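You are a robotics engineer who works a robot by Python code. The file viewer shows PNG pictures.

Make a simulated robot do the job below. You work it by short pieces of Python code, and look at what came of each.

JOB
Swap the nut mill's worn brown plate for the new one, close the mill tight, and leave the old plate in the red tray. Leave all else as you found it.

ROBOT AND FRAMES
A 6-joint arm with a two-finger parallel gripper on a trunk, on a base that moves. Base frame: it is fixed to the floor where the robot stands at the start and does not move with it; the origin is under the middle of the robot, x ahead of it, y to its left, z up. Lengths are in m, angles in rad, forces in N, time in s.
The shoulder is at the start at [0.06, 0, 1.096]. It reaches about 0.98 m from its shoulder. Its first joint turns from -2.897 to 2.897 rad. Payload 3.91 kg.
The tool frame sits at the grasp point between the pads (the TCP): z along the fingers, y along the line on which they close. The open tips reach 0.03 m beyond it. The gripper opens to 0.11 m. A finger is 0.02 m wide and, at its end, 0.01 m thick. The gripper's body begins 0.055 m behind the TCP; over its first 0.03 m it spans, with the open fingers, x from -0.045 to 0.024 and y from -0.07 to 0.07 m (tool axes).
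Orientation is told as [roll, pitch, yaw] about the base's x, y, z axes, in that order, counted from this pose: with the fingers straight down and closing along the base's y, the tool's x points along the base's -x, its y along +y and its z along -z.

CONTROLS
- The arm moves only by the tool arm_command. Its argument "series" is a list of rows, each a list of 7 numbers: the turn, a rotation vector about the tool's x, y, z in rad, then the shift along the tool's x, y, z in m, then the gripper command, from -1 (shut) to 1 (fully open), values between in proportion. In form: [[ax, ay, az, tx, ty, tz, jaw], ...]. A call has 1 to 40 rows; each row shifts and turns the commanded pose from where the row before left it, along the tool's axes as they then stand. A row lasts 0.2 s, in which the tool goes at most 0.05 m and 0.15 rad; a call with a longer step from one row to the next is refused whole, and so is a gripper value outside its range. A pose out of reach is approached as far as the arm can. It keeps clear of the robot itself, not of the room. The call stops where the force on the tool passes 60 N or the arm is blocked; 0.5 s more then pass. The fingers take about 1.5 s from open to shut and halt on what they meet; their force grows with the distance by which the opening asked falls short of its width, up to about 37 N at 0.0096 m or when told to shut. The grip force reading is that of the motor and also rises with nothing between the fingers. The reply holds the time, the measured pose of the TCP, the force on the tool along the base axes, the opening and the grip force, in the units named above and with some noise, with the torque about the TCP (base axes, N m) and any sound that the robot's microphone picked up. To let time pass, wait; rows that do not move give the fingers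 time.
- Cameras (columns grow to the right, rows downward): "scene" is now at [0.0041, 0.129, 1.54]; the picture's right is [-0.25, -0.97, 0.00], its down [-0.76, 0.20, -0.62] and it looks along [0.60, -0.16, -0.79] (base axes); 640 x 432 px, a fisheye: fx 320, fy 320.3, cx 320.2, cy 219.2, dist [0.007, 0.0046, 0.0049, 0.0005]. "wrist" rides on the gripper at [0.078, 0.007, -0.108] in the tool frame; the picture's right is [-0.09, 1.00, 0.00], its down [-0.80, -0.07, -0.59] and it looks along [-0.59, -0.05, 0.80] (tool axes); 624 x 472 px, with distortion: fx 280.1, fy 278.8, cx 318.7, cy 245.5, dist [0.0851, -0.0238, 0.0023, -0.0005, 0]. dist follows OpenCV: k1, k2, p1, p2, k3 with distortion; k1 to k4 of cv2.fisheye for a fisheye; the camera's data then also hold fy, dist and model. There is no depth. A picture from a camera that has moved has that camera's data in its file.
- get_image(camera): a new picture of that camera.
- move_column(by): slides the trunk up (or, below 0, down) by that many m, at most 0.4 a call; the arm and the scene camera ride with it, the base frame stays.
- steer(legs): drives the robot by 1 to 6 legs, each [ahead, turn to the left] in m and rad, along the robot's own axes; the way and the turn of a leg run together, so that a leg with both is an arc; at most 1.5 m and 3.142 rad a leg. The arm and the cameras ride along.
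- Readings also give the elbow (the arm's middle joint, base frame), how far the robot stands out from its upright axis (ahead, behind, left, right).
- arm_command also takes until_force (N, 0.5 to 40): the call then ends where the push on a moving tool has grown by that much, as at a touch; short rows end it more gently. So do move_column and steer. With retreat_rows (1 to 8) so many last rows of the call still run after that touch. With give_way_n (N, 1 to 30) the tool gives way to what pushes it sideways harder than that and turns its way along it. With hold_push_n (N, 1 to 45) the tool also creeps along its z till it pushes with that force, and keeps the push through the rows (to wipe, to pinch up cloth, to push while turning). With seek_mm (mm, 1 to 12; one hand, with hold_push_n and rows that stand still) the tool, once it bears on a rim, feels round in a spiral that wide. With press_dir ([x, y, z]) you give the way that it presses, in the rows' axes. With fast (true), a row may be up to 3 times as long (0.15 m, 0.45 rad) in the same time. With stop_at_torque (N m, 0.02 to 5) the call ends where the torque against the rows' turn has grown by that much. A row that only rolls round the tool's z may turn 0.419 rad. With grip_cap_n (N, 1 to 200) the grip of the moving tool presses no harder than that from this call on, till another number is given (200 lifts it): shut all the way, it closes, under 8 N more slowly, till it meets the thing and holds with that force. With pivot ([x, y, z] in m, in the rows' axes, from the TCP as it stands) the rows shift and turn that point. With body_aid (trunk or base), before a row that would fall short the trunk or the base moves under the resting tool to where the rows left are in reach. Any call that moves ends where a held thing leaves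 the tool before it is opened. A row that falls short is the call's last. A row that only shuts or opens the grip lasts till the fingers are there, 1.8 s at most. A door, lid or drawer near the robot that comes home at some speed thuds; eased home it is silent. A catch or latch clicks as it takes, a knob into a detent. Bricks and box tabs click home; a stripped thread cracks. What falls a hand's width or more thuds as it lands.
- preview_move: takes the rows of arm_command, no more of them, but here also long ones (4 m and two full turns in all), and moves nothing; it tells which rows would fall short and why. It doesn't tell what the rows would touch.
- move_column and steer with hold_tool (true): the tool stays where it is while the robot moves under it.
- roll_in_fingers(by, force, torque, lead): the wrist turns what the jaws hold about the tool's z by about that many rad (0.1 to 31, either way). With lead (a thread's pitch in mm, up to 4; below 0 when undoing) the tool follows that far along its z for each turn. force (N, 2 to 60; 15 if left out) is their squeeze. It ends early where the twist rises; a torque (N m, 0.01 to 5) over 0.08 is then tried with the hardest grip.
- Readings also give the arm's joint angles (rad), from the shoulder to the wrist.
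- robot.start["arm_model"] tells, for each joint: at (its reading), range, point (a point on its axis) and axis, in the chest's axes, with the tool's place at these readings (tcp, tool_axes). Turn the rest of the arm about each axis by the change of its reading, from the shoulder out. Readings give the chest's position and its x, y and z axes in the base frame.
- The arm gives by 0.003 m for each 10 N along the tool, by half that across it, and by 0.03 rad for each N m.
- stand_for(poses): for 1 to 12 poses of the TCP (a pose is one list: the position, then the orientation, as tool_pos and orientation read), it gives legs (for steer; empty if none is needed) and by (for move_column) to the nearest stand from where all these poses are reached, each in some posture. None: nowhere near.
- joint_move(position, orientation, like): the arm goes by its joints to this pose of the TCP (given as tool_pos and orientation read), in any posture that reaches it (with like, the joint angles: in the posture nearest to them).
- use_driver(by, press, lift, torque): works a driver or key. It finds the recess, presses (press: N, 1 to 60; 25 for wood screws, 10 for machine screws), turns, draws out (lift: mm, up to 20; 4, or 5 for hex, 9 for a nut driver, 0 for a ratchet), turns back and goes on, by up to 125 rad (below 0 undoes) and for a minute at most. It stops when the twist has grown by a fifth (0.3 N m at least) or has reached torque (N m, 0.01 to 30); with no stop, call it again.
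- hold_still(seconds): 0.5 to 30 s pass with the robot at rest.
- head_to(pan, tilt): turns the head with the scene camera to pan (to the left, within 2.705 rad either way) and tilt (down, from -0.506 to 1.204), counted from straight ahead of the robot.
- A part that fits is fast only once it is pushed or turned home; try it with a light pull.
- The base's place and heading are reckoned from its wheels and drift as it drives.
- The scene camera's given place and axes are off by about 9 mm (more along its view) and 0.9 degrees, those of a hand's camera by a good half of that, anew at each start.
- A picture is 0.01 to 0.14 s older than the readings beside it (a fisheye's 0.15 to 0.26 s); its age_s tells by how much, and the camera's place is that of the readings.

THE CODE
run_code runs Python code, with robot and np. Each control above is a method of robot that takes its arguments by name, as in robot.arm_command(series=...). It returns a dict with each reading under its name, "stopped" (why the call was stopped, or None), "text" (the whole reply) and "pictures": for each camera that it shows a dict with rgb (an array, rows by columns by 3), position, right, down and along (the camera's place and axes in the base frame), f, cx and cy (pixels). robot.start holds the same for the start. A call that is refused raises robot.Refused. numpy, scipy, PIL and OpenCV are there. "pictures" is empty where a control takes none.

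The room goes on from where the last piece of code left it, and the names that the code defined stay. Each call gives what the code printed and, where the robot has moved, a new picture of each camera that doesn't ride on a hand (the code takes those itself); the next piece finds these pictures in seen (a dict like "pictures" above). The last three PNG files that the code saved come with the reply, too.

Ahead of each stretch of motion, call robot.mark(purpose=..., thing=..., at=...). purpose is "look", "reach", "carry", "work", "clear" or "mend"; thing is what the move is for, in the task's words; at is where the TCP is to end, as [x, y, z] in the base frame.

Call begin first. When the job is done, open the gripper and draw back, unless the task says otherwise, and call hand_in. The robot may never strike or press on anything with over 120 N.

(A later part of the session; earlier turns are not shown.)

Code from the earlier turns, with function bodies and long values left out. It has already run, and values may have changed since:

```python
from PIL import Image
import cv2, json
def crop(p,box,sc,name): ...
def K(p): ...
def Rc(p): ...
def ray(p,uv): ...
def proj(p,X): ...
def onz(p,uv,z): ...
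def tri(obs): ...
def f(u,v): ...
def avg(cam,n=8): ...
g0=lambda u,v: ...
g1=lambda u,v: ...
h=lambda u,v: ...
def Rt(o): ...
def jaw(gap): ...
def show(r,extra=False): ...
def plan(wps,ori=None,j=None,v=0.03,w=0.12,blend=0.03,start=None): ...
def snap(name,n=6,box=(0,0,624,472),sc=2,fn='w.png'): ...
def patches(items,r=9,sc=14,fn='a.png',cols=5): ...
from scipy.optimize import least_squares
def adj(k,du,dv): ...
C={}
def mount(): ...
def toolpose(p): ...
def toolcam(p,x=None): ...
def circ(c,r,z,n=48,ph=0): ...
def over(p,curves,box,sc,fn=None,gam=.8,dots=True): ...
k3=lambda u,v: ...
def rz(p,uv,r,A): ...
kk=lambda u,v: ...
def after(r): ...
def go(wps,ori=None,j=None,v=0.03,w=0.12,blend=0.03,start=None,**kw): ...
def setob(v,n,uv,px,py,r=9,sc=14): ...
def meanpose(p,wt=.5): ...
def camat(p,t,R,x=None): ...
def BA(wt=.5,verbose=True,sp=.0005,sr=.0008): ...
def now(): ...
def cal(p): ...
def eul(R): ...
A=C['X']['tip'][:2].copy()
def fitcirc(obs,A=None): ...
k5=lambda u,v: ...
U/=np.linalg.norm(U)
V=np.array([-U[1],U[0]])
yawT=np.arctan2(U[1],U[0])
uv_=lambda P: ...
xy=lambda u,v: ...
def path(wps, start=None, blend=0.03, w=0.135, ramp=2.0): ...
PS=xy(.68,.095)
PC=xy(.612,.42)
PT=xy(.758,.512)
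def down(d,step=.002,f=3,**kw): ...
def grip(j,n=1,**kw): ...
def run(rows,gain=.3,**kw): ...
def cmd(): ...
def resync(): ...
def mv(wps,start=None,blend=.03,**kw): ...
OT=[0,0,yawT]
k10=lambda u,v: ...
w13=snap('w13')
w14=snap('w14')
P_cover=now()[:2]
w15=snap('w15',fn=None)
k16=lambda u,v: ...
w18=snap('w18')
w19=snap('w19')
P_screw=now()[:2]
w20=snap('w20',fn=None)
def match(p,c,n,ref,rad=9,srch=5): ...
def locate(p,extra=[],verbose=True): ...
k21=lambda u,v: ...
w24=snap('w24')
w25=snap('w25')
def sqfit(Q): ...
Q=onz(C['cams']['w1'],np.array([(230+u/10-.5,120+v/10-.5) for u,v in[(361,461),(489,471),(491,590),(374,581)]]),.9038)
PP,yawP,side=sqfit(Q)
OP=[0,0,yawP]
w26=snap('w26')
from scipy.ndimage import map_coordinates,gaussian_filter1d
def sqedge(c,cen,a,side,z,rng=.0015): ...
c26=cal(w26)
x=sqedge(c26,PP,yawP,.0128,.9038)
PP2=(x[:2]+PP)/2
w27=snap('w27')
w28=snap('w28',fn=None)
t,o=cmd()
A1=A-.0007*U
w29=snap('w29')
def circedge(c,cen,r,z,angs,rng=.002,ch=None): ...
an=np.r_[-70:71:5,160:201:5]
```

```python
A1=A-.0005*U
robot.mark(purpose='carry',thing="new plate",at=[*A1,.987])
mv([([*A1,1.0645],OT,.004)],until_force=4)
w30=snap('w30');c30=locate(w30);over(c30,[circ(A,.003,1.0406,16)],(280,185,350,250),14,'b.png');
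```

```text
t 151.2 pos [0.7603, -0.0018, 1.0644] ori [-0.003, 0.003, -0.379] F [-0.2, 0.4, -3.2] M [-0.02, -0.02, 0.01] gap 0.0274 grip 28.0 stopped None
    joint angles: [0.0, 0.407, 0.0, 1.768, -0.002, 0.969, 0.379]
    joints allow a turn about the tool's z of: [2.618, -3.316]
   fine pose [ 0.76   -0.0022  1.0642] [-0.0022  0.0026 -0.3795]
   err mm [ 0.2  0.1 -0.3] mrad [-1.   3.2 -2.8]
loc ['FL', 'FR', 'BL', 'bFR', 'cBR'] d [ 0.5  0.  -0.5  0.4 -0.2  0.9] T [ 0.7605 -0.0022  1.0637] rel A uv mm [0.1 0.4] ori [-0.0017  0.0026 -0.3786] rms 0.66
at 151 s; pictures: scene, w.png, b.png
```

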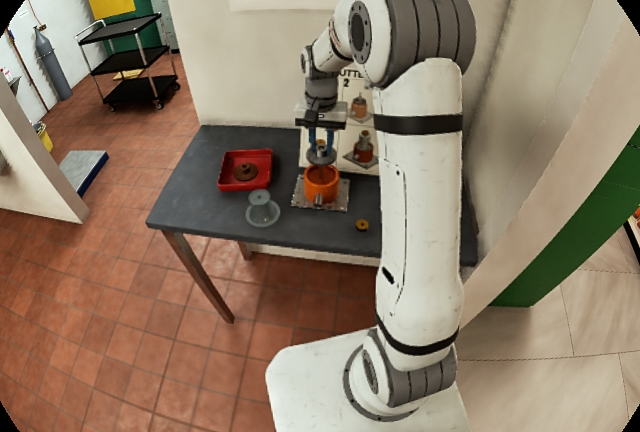

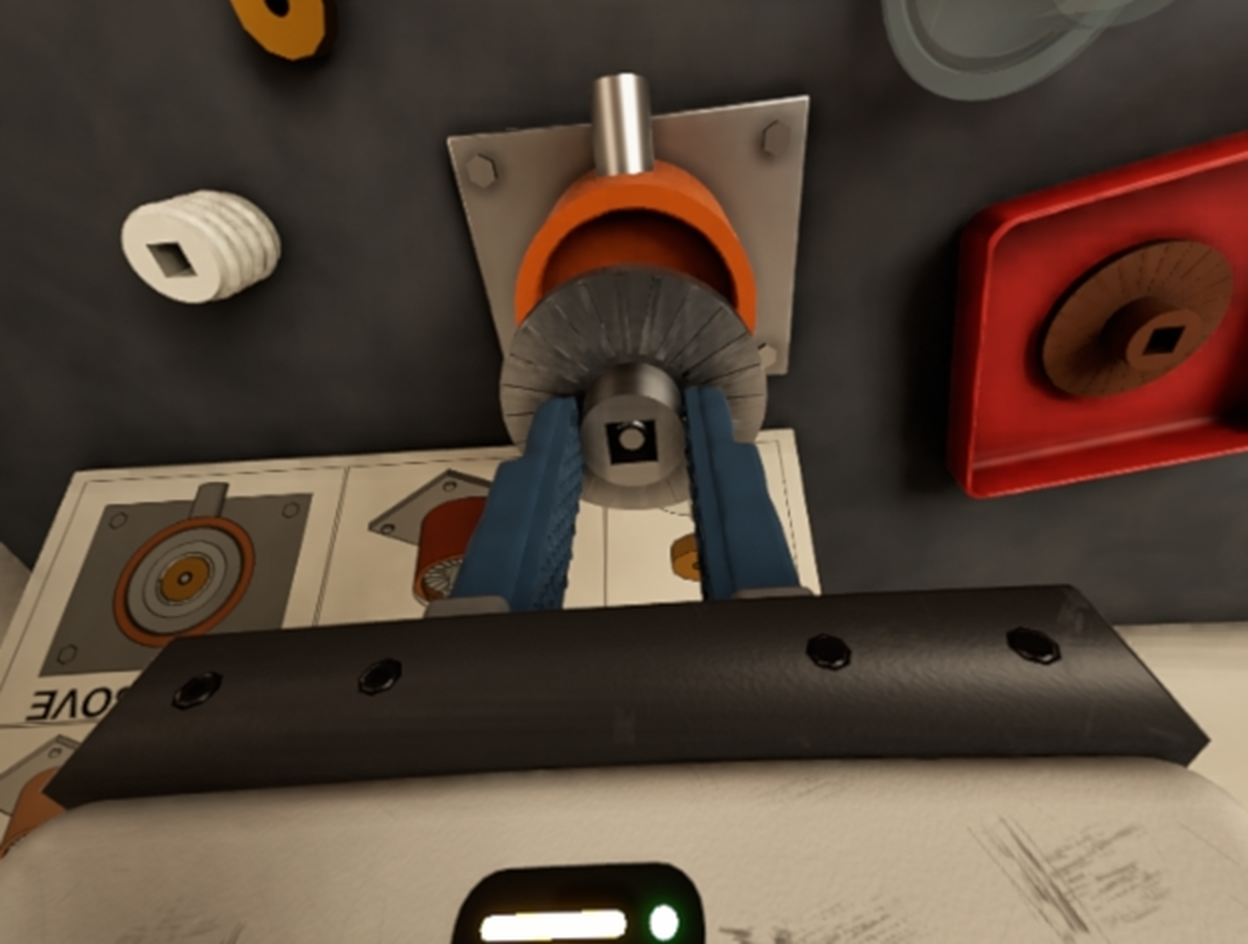

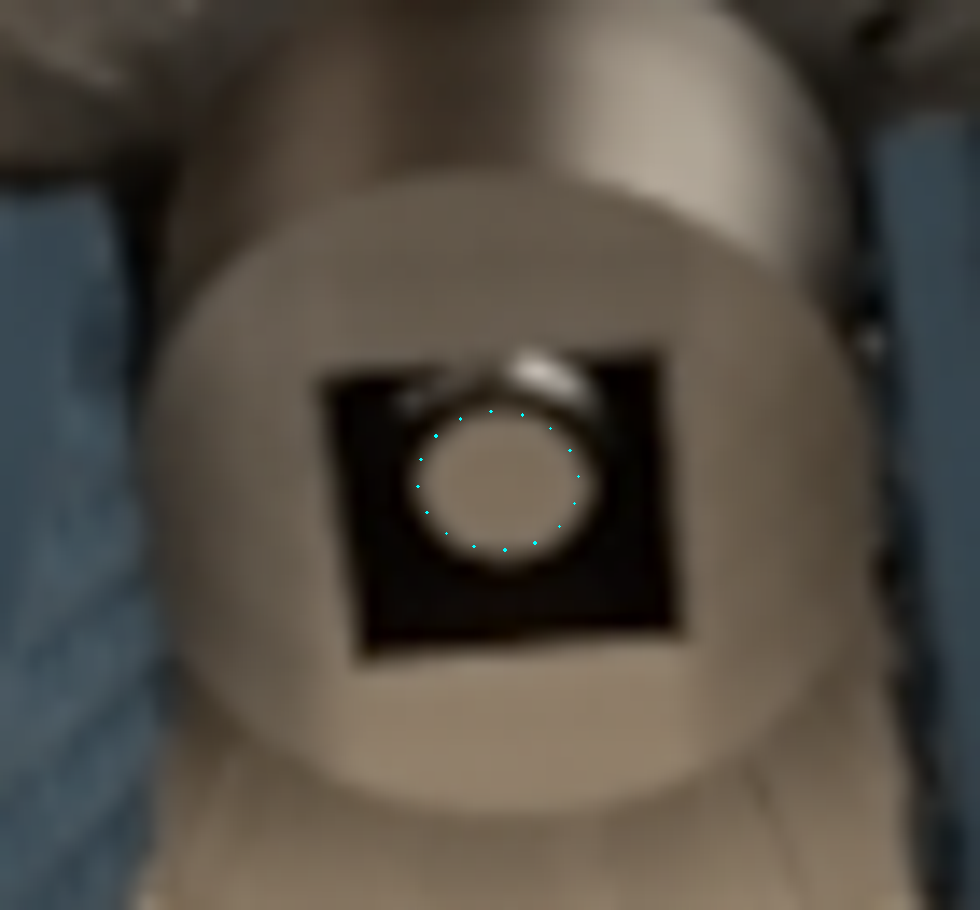

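```python
t,o=cmd();A2=t[:2]-.0002*U
mv([([*A2,1.052],OT,.002),([*A2,.995],OT,.005),([*A2,.984],OT,.002)],until_force=6,blend=.004)
w31=snap('w31');c31=locate(w31)
```

```text
t 156.8 pos [0.7594, -0.0028, 0.9869] ori [-0.003, 0.003, -0.379] F [-0.8, -0.1, -2.0] M [0.04, 0.01, 0.01] gap 0.0274 grip 28.2 stopped stopped in row 25: the force on the tool changed by as much as was asked; the commanded pose now lies on the row's line, as far along as the tool got
    joint angles: [0.002, 0.513, 0.0, 1.838, -0.002, 0.794, 0.379]
    joints allow a turn about the tool's z of: [2.618, -3.316]
    stopped in row 25: the force on the tool changed by as much as was asked; the commanded pose now lies on the row's line, as far along as the tool got
   fine pose [ 0.7601 -0.003   0.9869] [-0.0016  0.0027 -0.3794]
   err mm [ 0.4 -0.7  0. ] mrad [-0.5  3.  -2.7]
loc ['FL', 'FR', 'BL', 'bFR'] d [-0.2  0.8  0.1  0.1  0.   0.3] T [ 0.7599 -0.0022  0.987 ] rel A uv mm [-0.5  0.2] ori [-0.0015  0.0027 -0.3791] rms 0.59
at 157 s; pictures: scene, w.png
```

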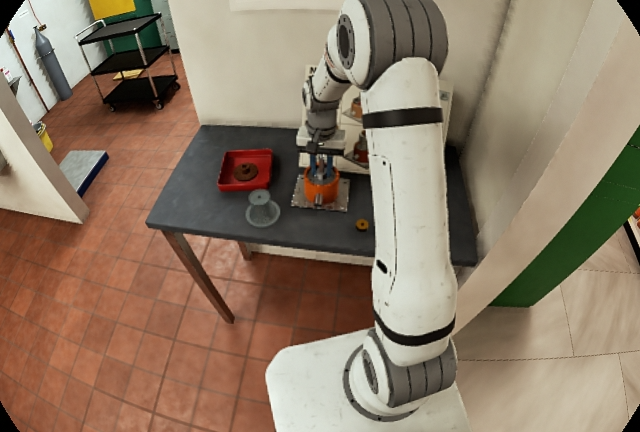

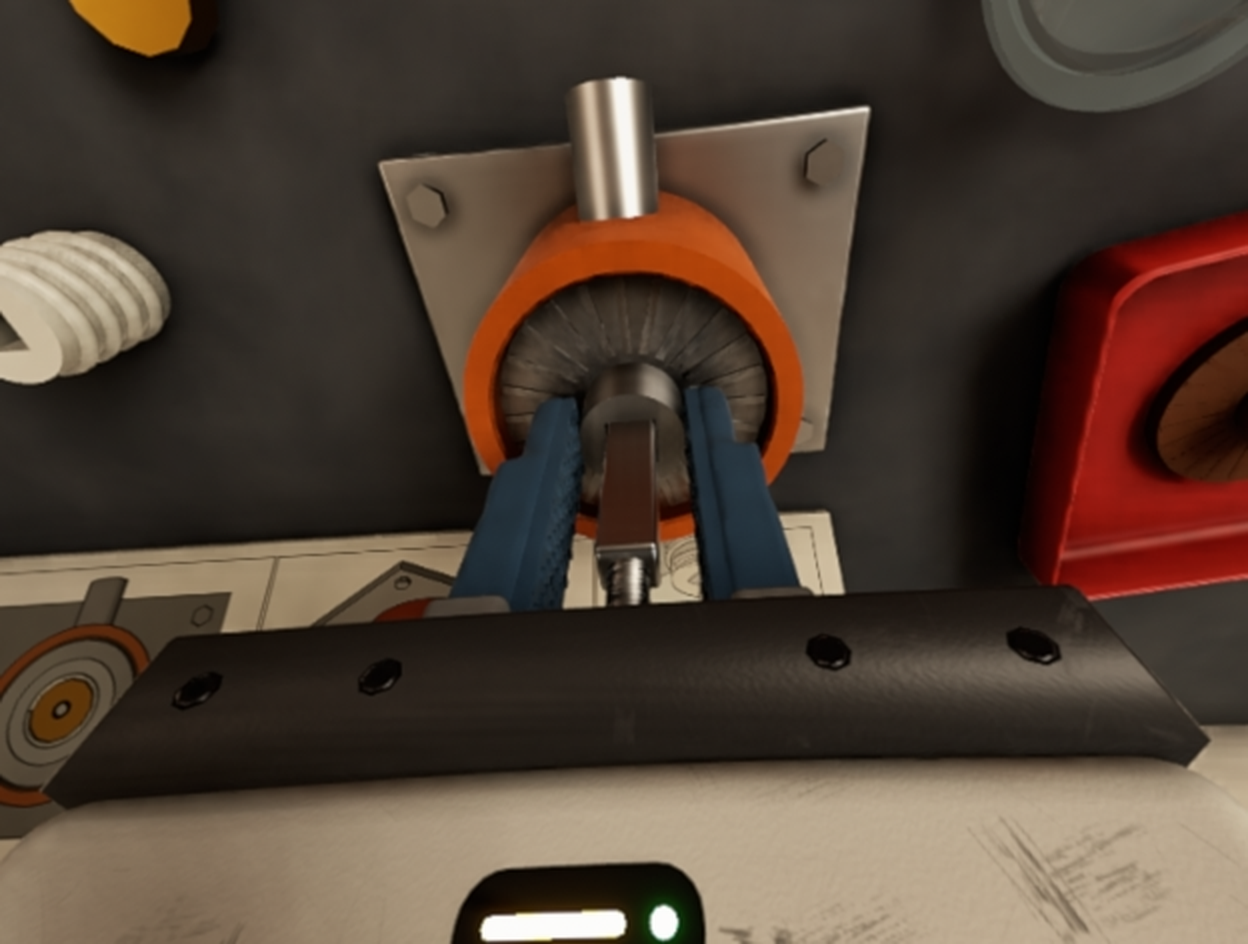

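```python
robot.mark(purpose='clear',thing="new plate",at=[*A,.987])
grip(jaw(.046))
w32=snap('w32',fn='a.png');c32=locate(w32)
for k in(w18,w19,w20):print(sqedge(toolcam(k),[0,0],0,.0126,-.0052,.002))
robot.mark(purpose='reach',thing="mill's feed screw",at=[*PS,.92])
PS2=P_screw[0][:2]-.0005*U
mv([([*A,1.105],OT,.02),([*(A*.5+PS*.5),1.105],OT,.03,jaw(.056)),([*PS2,1.02],OT,.03,jaw(.056)),([*PS2,.92],OT,.018,jaw(.056))],blend=.025)
w33=snap('w33');print(sqedge(toolcam(w33),[0,0],0,.0126,-.0052+now()[0][2]-.9199,.002))
```

```text
t 157.6 pos [0.7597, -0.0028, 0.9869] ori [-0.003, 0.003, -0.379] F [0.1, 0.0, 0.3] M [-0.03, 0.03, -0.03] gap 0.0464 grip 0.1 stopped None
    mean force: [-0.13, 0.23, -0.15]
    joint angles: [0.002, 0.513, 0.0, 1.836, -0.002, 0.794, 0.379]
    joints allow a turn about the tool's z of: [2.618, -3.316]
   fine pose [ 0.7604 -0.003   0.9869] [-0.0016  0.0027 -0.3794]
   err mm [ 0.6 -0.5  0. ] mrad [-0.3  2.2 -1.9]
loc ['FL', 'FR', 'BL', 'bFR'] d [-0.2  0.8  0.1  0.1 -0.   0.1] T [ 0.7602 -0.0022  0.987 ] rel A uv mm [-0.2  0.3] ori [-0.0015  0.0027 -0.3793] rms 0.52
[0.0007 0.0003 0.0122 0.0126 0.0118]
[0.0007 0.0002 0.0116 0.0126 0.012 ]
[ 0.0006 -0.0002  0.0076  0.0126  0.0124]
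t 162.2 pos [0.6673, -0.1617, 0.9202] ori [-0.001, 0.001, -0.379] F [0.3, -0.5, -0.2] M [0.01, -0.01, 0.02] gap 0.0566 grip 0.1 stopped None
    joint angles: [0.361, 0.524, 0.0, 2.079, 0.0, 0.538, 0.016]
    joints allow a turn about the tool's z of: [2.967, -2.967]
   fine pose [ 0.6675 -0.1625  0.92  ] [-0.0001  0.0009 -0.3785]
   err mm [ 0.9 -0.8  0. ] mrad [ 0.3  0.9 -1.8]
[ 0.0001  0.0006 -0.0075  0.0127  0.0124]
at 162 s; pictures: scene, a.png, w.png
```

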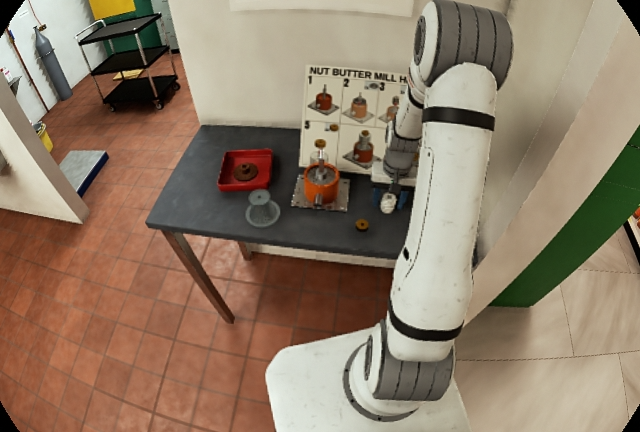

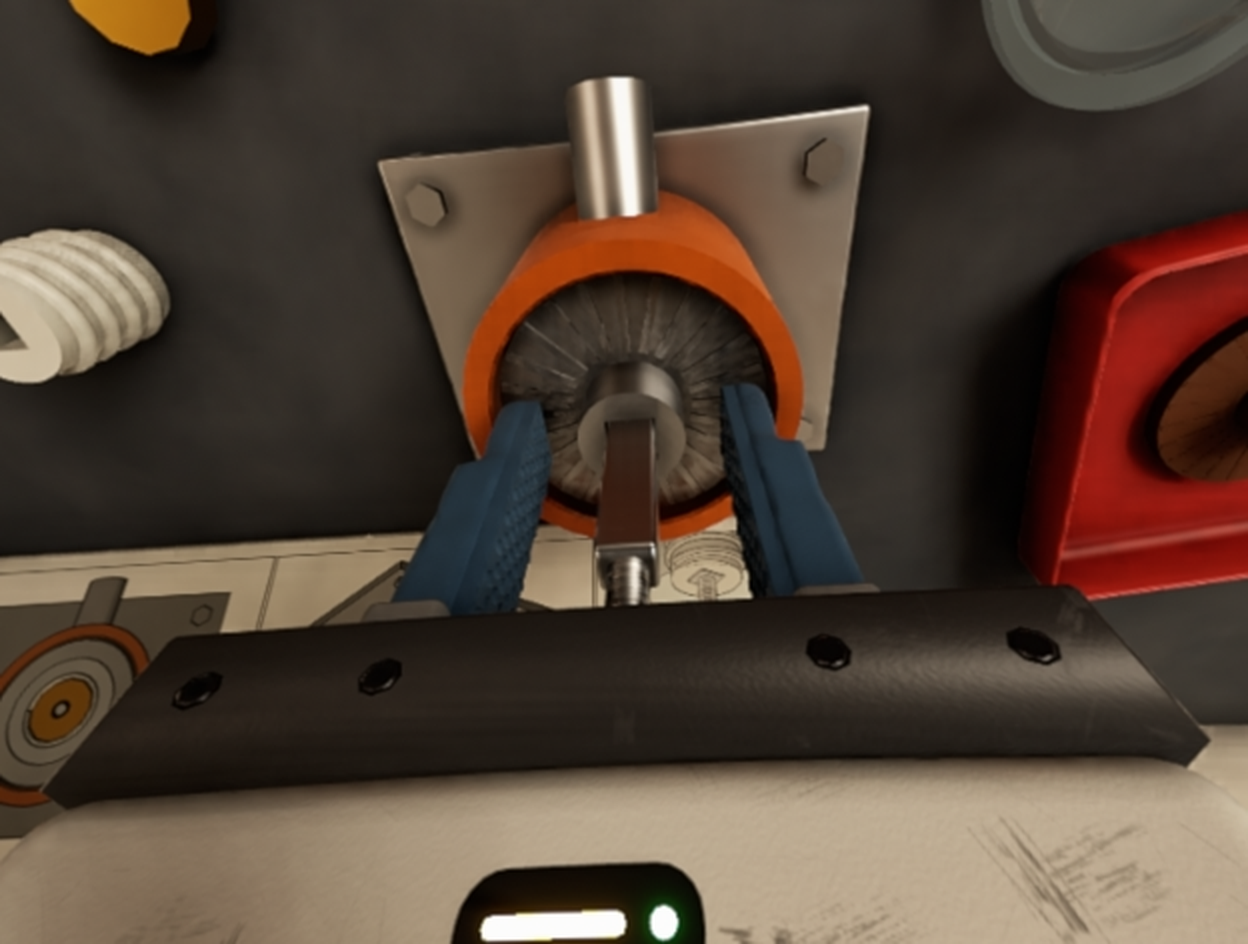

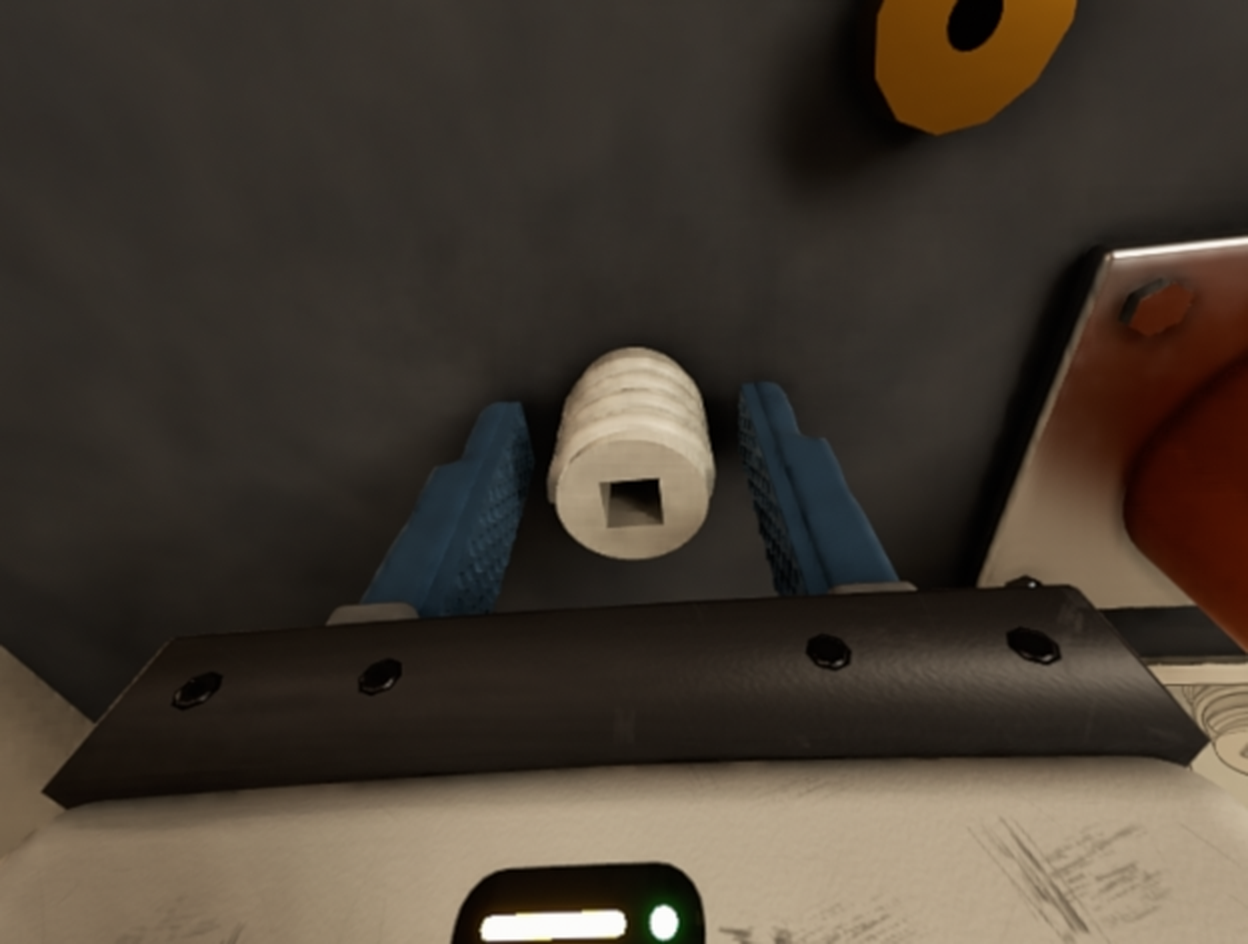

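```python
grip(-1,1,grip_cap_n=18)
w34=snap('w34',fn=None);x=sqedge(toolcam(w34),[0,0],0,.0126,-.0052,.002);print(x)
robot.mark(purpose='carry',thing="mill's feed screw",at=[*A,1.007])
t,o=cmd();A1=A+x[0]*U-x[1]*V
mv([([t[0],t[1],1.05],o,.025),([*(A*.6+PS*.4),1.118],OT,.03),([*A1,1.118],OT,.02),([*A1,1.091],OT,.01)],blend=.04)
w35=snap('w35');c35=locate(w35);print(sqedge(toolcam(w35),[0,0],0,.0126,-.0052,.002))
im=Image.new('RGB',(1440,960))
for i,p in enumerate((w18,w35)): im.paste(over(toolcam(p),[circ([0,0],.0063*2**.5,-.0052,4,np.pi/4),circ([0,0],.0165,-.0052),circ([0,0],.0165,.0425)],(270,165,360,285),8),(720*i,0))
im.save('a.png')
```

```text
t 163.8 pos [0.6678, -0.1616, 0.9206] ori [-0.001, 0.001, -0.377] F [0.2, 0.0, 0.0] M [-0.01, 0.02, 0.0] gap 0.036 grip 16.8 stopped None
    mean force: [0.1, -0.18, 0.28]
    joint angles: [0.361, 0.524, 0.0, 2.077, 0.0, 0.541, 0.017]
    joints allow a turn about the tool's z of: [2.967, -2.967]
   fine pose [ 0.6679 -0.1619  0.9197] [ 0.0004  0.001  -0.3775]
   err mm [ 1.1 -0.  -0.3] mrad [ 0.6  0.5 -0.2]
[0.0004 0.0002 0.0117 0.0127 0.0119]
t 167.7 pos [0.7595, -0.0021, 1.0903] ori [-0.001, 0.001, -0.379] F [0.2, -0.6, -0.5] M [-0.01, -0.01, -0.01] gap 0.036 grip 16.0 stopped None
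    joint angles: [0.002, 0.374, 0.0, 1.74, 0.0, 1.03, 0.375]
    joints allow a turn about the tool's z of: [2.618, -3.316]
   fine pose [ 0.7597 -0.0024  1.09  ] [ 0.0002  0.001  -0.3787]
   err mm [-0.9  0.4 -1. ] mrad [ 0.5  0.9 -2. ]
loc ['FL', 'FR', 'BL', 'BR', 'bFR', 'bBL', 'bBR', 'cBR'] d [-0.5 -0.  -0.   0.2  0.1  0.4] T [ 0.7593 -0.0024  1.09  ] rel A uv mm [-1.  -0.3] ori [ 0.0003  0.0012 -0.3782] rms 0.66
[0.0004 0.0004 0.0116 0.0127 0.0115]
at 168 s; pictures: scene, w.png, a.png
```

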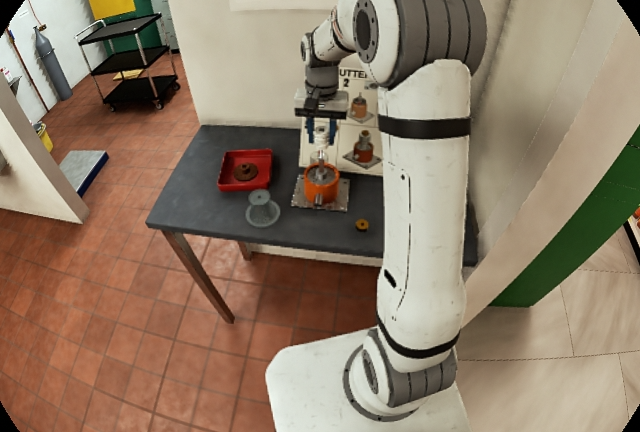

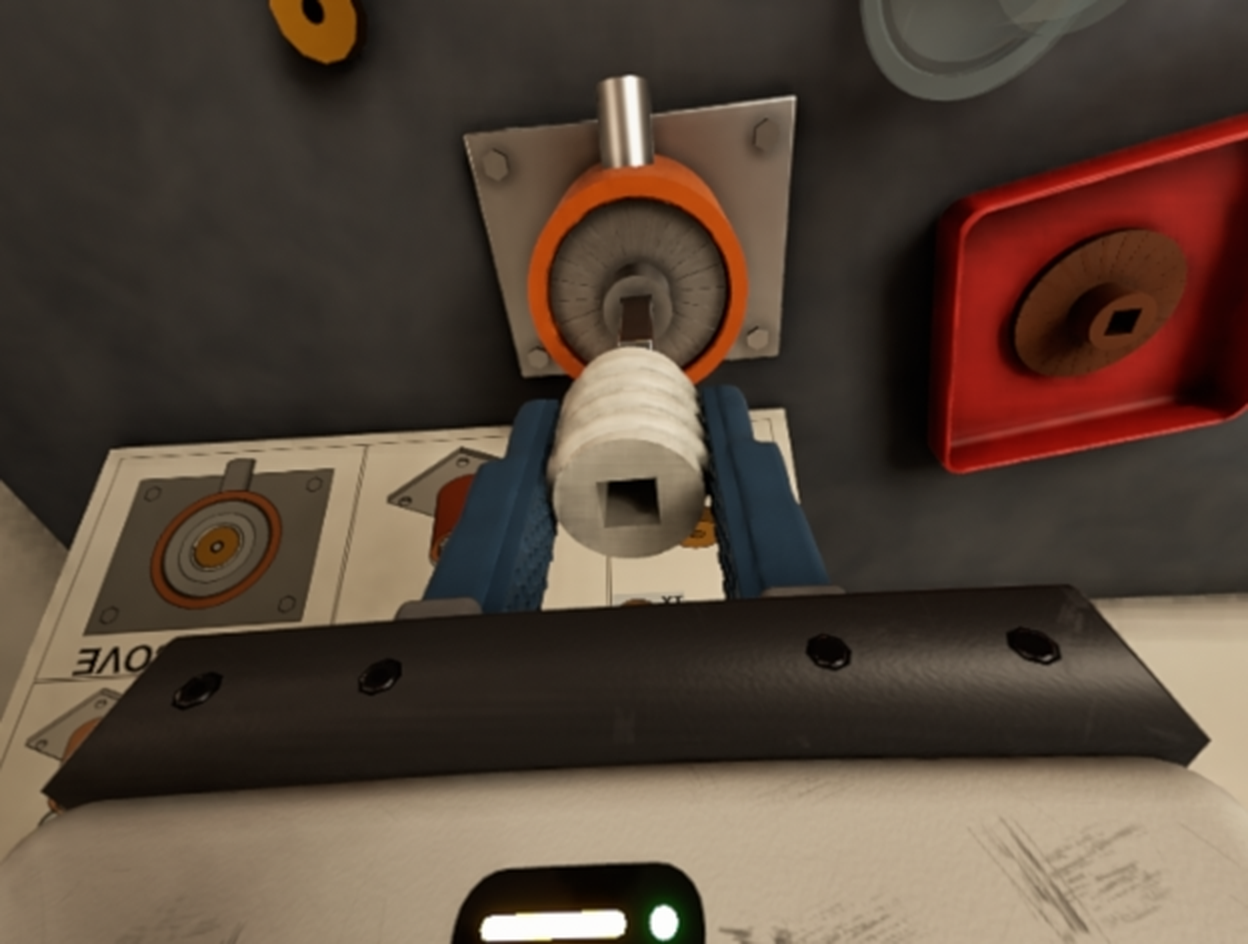

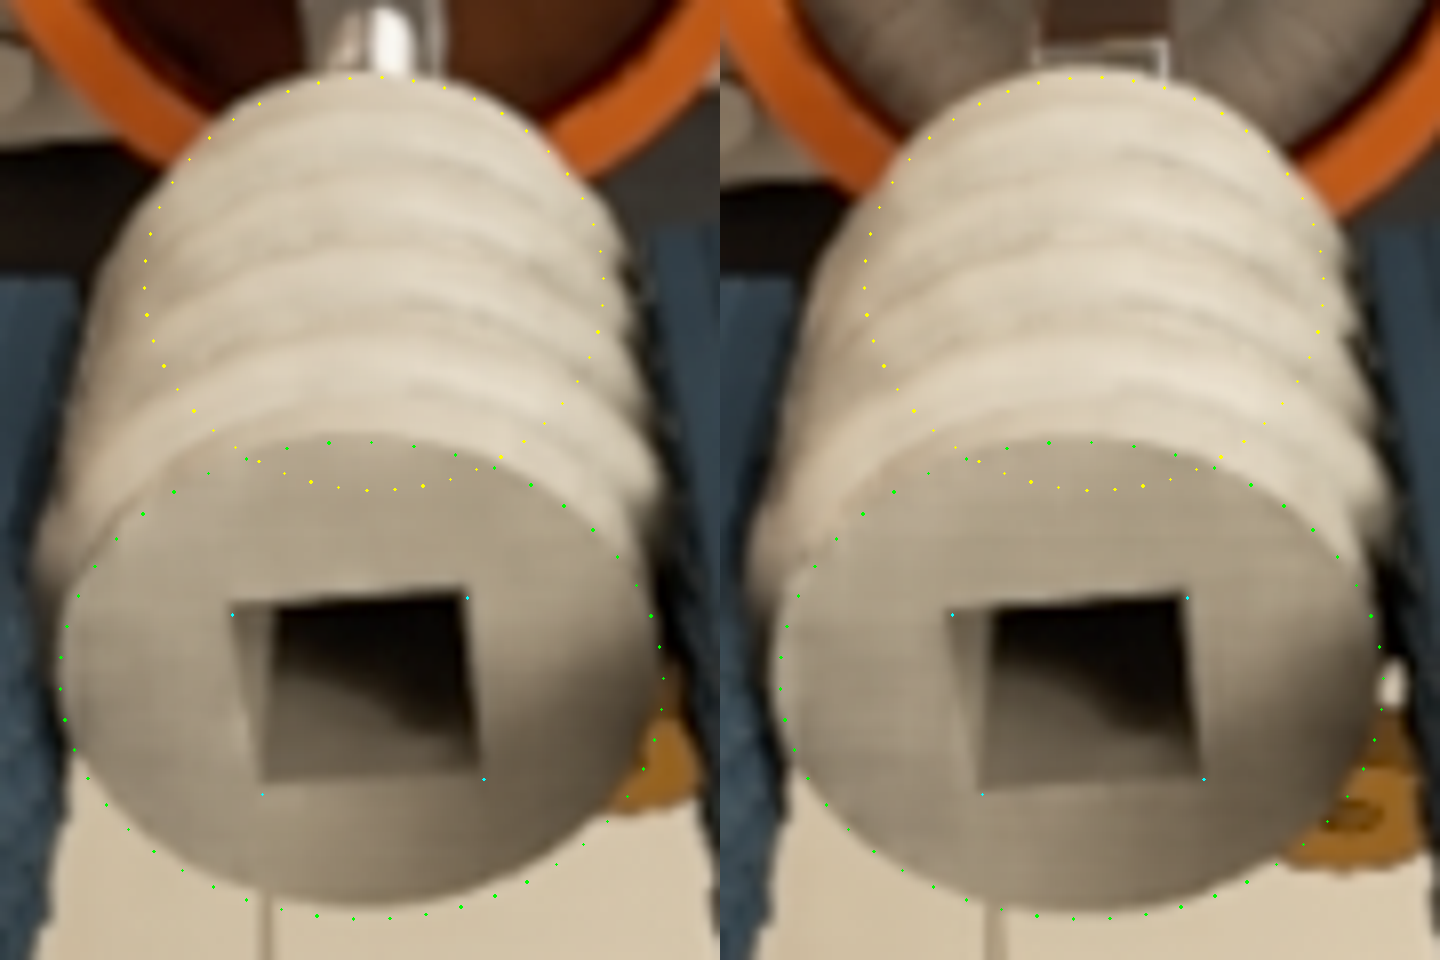

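```python
A1=A+.0006*U+.0002*V
mv([([*A1,1.083],OT,.003),([*A1,1.059],OT,.004)],until_force=4,blend=.003)
w36=snap('w36',fn=None);c36=locate(w36)
```

```text
t 170.4 pos [0.7612, -0.0024, 1.0584] ori [-0.001, 0.001, -0.377] F [-0.1, -0.2, 0.1] M [0.01, 0.01, -0.04] gap 0.036 grip 16.0 stopped None
    joint angles: [0.002, 0.414, 0.0, 1.77, 0.0, 0.958, 0.377]
    joints allow a turn about the tool's z of: [2.618, -3.316]
   fine pose [ 0.7617 -0.0027  1.0589] [ 0.0002  0.0008 -0.3773]
   err mm [ 0.8 -0.1 -0.1] mrad [ 0.5  0.6 -0.5]
loc ['FL', 'FR', 'BL', 'BR', 'bFR', 'bBL', 'cBR'] d [-0.5  0.7 -0.2  0.6  0.1  0.3] T [ 0.7612 -0.0019  1.0587] rel A uv mm [0.7 0.9] ori [ 0.0007  0.0011 -0.377 ] rms 0.65
at 170 s; pictures: scene
```

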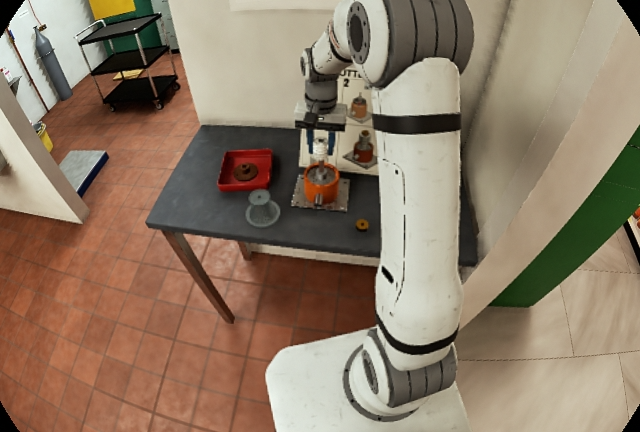

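```python
t,o=cmd();A2=t[:2]-.0002*U-.0003*V
mv([([*A2,1.047],OT,.002),([*A2,1.015],OT,.005),([*A2,1.003],OT,.002)],until_force=6,blend=.004)
w37=snap('w37');c37=locate(w37)
```

```text
t 174.5 pos [0.7619, -0.0039, 1.0062] ori [-0.001, -0.002, -0.38] F [1.6, -0.2, 4.8] M [-0.03, 0.0, -0.01] gap 0.036 grip 16.8 stopped None
    joint angles: [0.002, 0.487, 0.0, 1.822, -0.002, 0.831, 0.375]
    joints allow a turn about the tool's z of: [2.618, -3.316]
   fine pose [ 0.7617 -0.0037  1.0058] [-0.0003 -0.0013 -0.3784]
   err mm [ 0.9 -0.9  2.8] mrad [-0.7 -1.1 -1.7]
loc ['FL', 'FR', 'BL', 'bFR'] d [-0.8  1.3 -0.3  0.1  0.1  0.1] T [ 0.761  -0.0024  1.0055] rel A uv mm [0.6 0.4] ori [-0.0002 -0.0012 -0.3783] rms 0.9
at 175 s; pictures: scene, w.png
```

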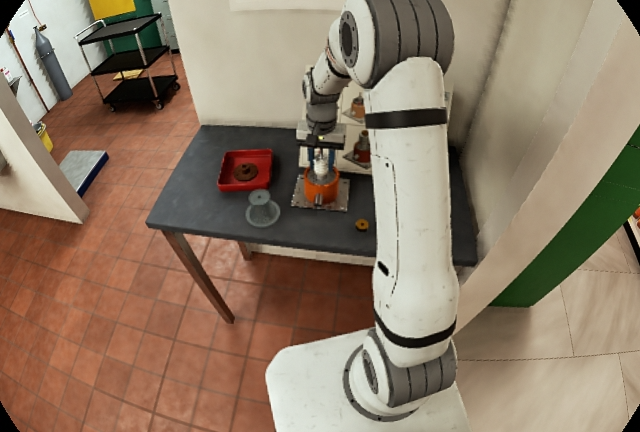

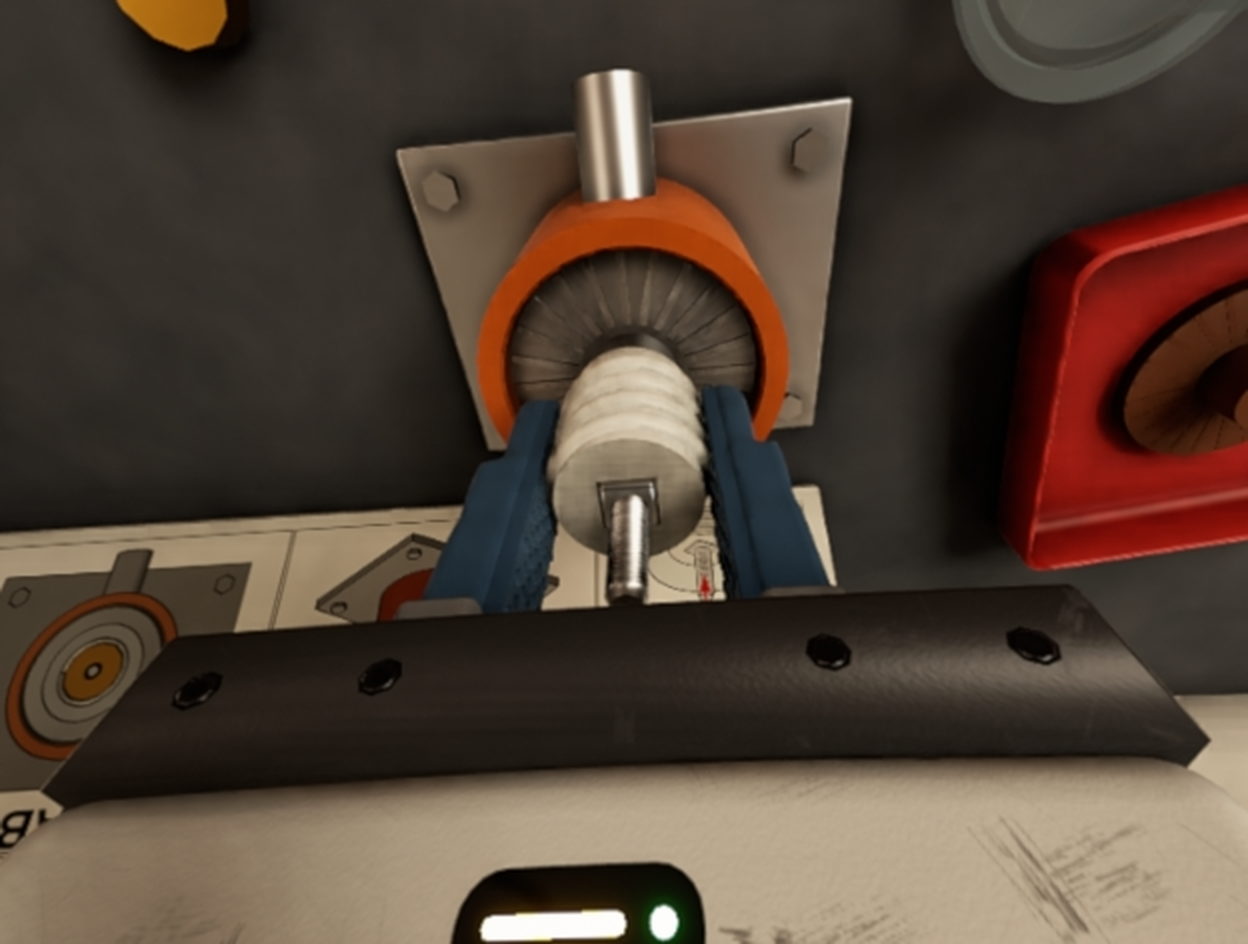

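```python
robot.mark(purpose='clear',thing="mill's feed screw",at=[*A,1.006])
grip(jaw(.056))
robot.mark(purpose='reach',thing="mill's clear cover",at=[*PC,.952])
PC2=P_cover[0][:2]
mv([([*A,1.105],OT,.02),([*(A*.5+PC*.5),1.105],OT,.03,jaw(.078)),([*PC2,1.04],OT,.03,jaw(.078)),([*PC2,.9522],OT,.018,jaw(.078))],blend=.025)
w38=snap('w38')
an=np.r_[-75:76:5]
for k in(w13,w14,w15,w38):print(circedge(toolcam(k),[0,0],.046,.064,an),circedge(toolcam(k),[0,0],.0275,.002,np.r_[130:231:5]))
```

```text
t 175.7 pos [0.7621, -0.0038, 1.0059] ori [-0.001, -0.001, -0.378] F [-0.1, 0.3, 0.2] M [0.03, 0.01, 0.02] gap 0.056 grip 0.1 stopped None
    mean force: [0.28, 0.19, 0.45]
    joint angles: [0.002, 0.489, 0.0, 1.82, 0.0, 0.834, 0.375]
    joints allow a turn about the tool's z of: [2.618, -3.316]
   fine pose [ 0.7621 -0.0034  1.0055] [-0.     -0.0005 -0.3782]
   err mm [ 1.  -0.3  1.6] mrad [ 0.  -0.1 -1. ]
t 179.7 pos [0.724, 0.1634, 0.9503] ori [-0.001, -0.001, -0.378] F [-0.2, -0.3, 0.4] M [-0.03, -0.01, -0.02] gap 0.0781 grip 0.0 stopped None
    joint angles: [-0.332, 0.557, 0.0, 1.89, 0.0, 0.695, 0.709]
    joints allow a turn about the tool's z of: [2.269, -3.665]
   fine pose [0.7237 0.1635 0.9499] [-0.0003  0.0002 -0.3781]
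   err mm [ 0.6 -1.2 -2.3] mrad [-0.2  0.3 -1.4]
[ 0.0009 -0.0003  0.0458] [-0.0004 -0.0003  0.0274]
[ 0.     -0.0004  0.0461] [-0.0007 -0.0002  0.0274]
[ 0.0001 -0.0004  0.0461] [-0.001  -0.0004  0.0273]
[-0.0005  0.0004  0.0466] [-0.0022  0.0003  0.028 ]
at 180 s; pictures: scene, w.png
```

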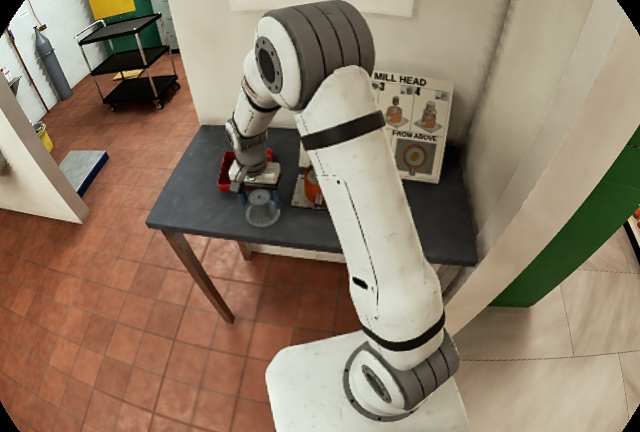

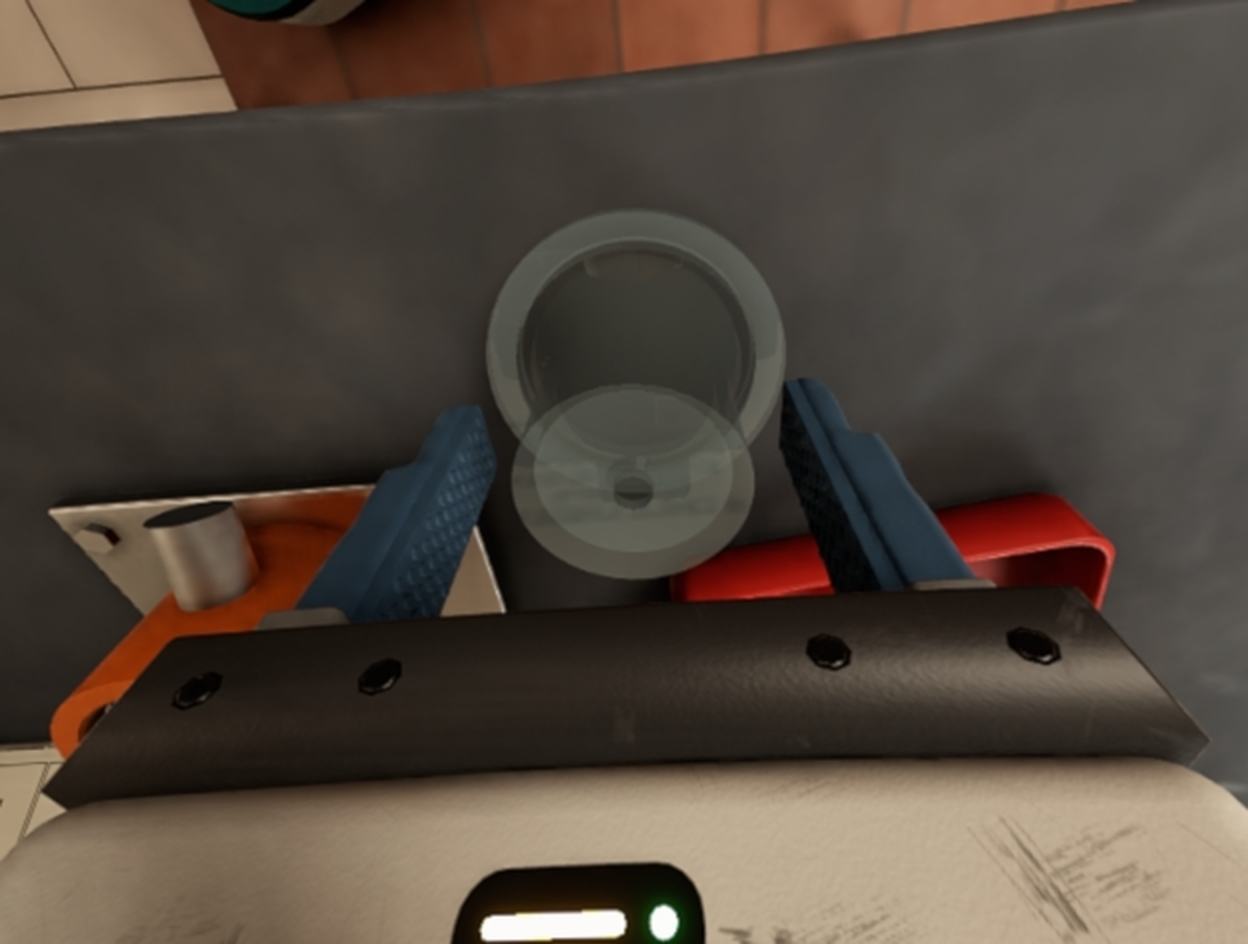

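```python
grip(-1,1,grip_cap_n=18)
w39=snap('w39',fn=None)
x=circedge(toolcam(w39),[0,0],.046,.062,an);x2=circedge(toolcam(w39),[0,0],.0275,.0,np.r_[130:231:5]);print(x,x2)
robot.mark(purpose='carry',thing="mill's clear cover",at=[*A,1.019])
t,o=cmd();A1=A+.0002*V
mv([([t[0],t[1],1.085],o,.025),([*(A*.6+PC*.4),1.145],OT,.03),([*A1,1.145],OT,.02),([*A1,1.11],OT,.012),([*A1,1.053],OT,.01)],blend=.03)
w40=snap('w40');c40=locate(w40)
print(circedge(toolcam(w40),[0,0],.0275,.0,np.r_[130:231:5]))
over(toolcam(w40),[circ([0,0],.0045,0,16),circ([0,0],.0275,0)],(265,185,365,295),9,'b.png');
```

```text
t 181.4 pos [0.7238, 0.1634, 0.9503] ori [-0.001, -0.001, -0.378] F [-0.4, 0.4, 1.3] M [-0.01, -0.02, 0.02] gap 0.0538 grip 18.8 stopped None
    mean force: [-0.1, -0.23, 0.51]
    joint angles: [-0.332, 0.557, 0.0, 1.888, 0.0, 0.698, 0.709]
    joints allow a turn about the tool's z of: [2.269, -3.665]
   fine pose [0.7236 0.1645 0.9506] [ 0.0002 -0.0001 -0.3779]
   err mm [ 0.3  0.1 -0.9] mrad [ 0.2 -0.3 -0.7]
[-0.0001 -0.0001  0.046 ] [-0.0008 -0.0002  0.0273]
t 186.3 pos [0.7599, -0.0017, 1.0545] ori [-0.001, -0.001, -0.378] F [0.2, -0.1, -1.4] M [-0.01, 0.0, -0.02] gap 0.0538 grip 17.7 stopped None
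    joint angles: [0.0, 0.417, 0.0, 1.784, 0.0, 0.942, 0.377]
    joints allow a turn about the tool's z of: [2.618, -3.316]
   fine pose [ 0.7595 -0.0021  1.0536] [-0.0003  0.0006 -0.3786]
   err mm [-0.9  0.3  0.6] mrad [-0.1  0.7 -1.8]
loc ['FL', 'FR', 'BL', 'bFR', 'cBR'] d [-0.2  0.5 -0.3  0.7  0.   1. ] T [ 0.7593 -0.0016  1.0533] rel A uv mm [-1.2  0.5] ori [ 0.0003  0.0009 -0.3776] rms 0.89
[-0.0007 -0.0001  0.0273]
at 186 s; pictures: scene, w.png, b.png
```

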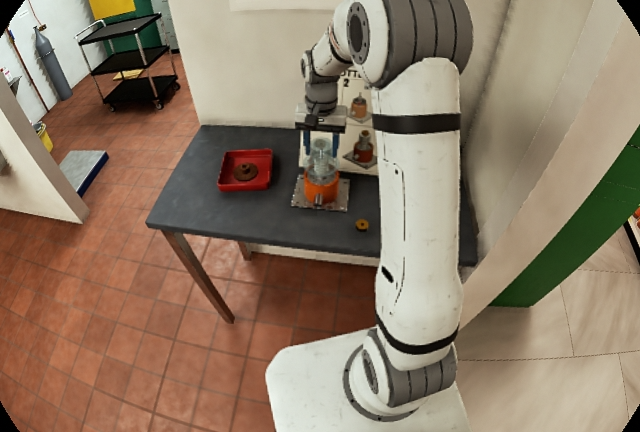

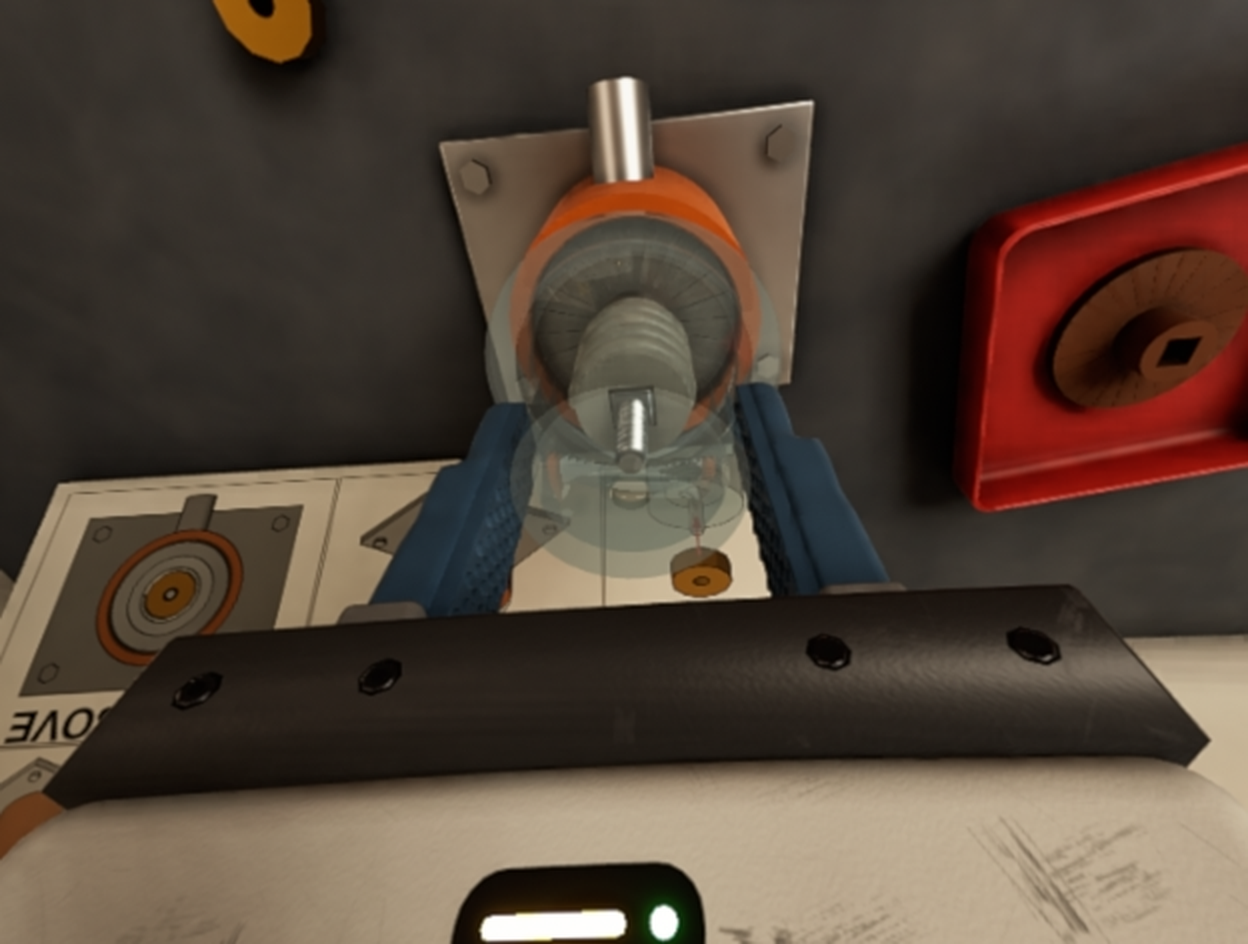

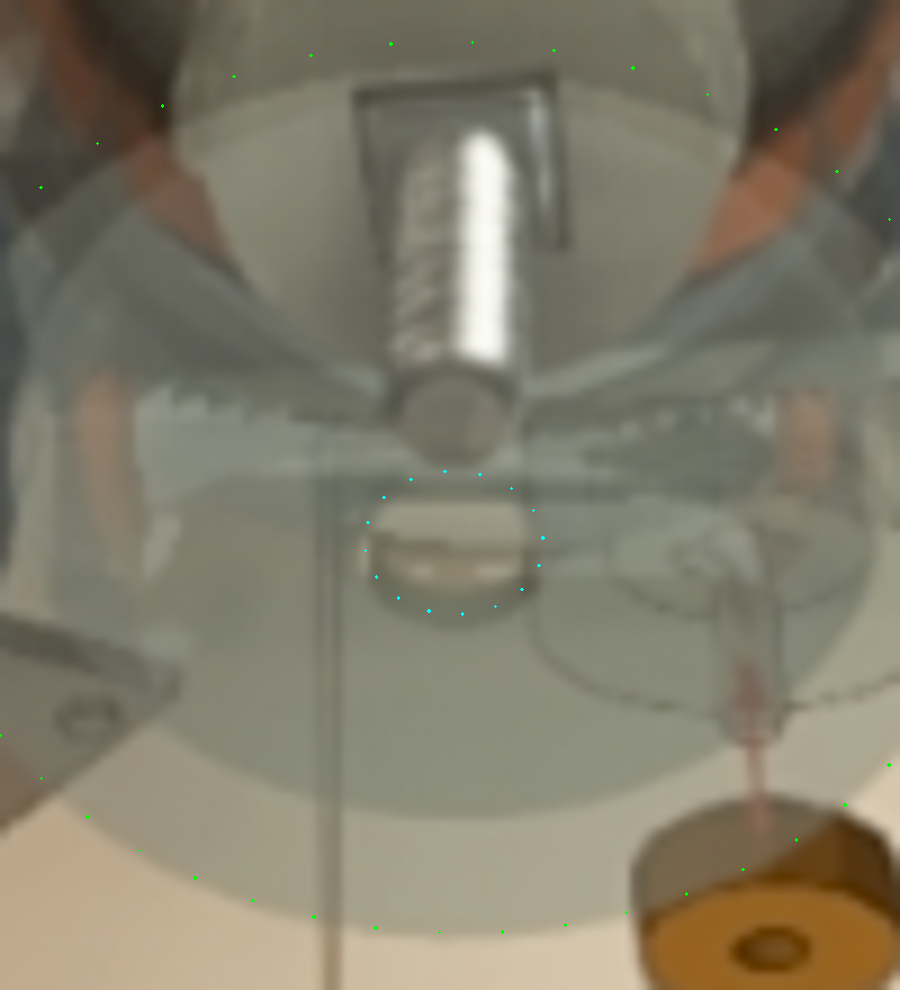

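```python
t,o=cmd();A2=t[:2]+.0006*U-.0002*V
mv([([*A2,1.048],OT,.002),([*A2,1.038],OT,.002),([*A2,1.027],OT,.004),([*A2,1.0145],OT,.002)],until_force=6,blend=.002)
w41=snap('w41');c41=locate(w41)
```

```text
t 190.5 pos [0.7598, -0.0015, 1.0195] ori [0.0, 0.002, -0.377] F [-0.1, 1.8, 1.2] M [0.08, -0.06, -0.01] gap 0.0538 grip 18.3 stopped stopped in row 18: the force on the tool changed by as much as was asked; the commanded pose now lies on the row's line, as far along as the tool got
    joint angles: [0.002, 0.464, 0.0, 1.815, 0.0, 0.864, 0.375]
    joints allow a turn about the tool's z of: [2.618, -3.316]
    stopped in row 18: the force on the tool changed by as much as was asked; the commanded pose now lies on the row's line, as far along as the tool got
   fine pose [ 0.7598 -0.0019  1.0194] [ 0.0001  0.002  -0.3773]
   err mm [-0.8  0.8  0. ] mrad [ 0.8  1.8 -0.6]
loc ['FL', 'FR', 'BL', 'bFR'] d [-0.2  0.  -0.1  0.   0.  -0. ] T [ 0.7596 -0.0018  1.0193] rel A uv mm [-0.9  0.4] ori [ 0.0001  0.002  -0.3773] rms 0.26
at 190 s; pictures: scene, w.png
```

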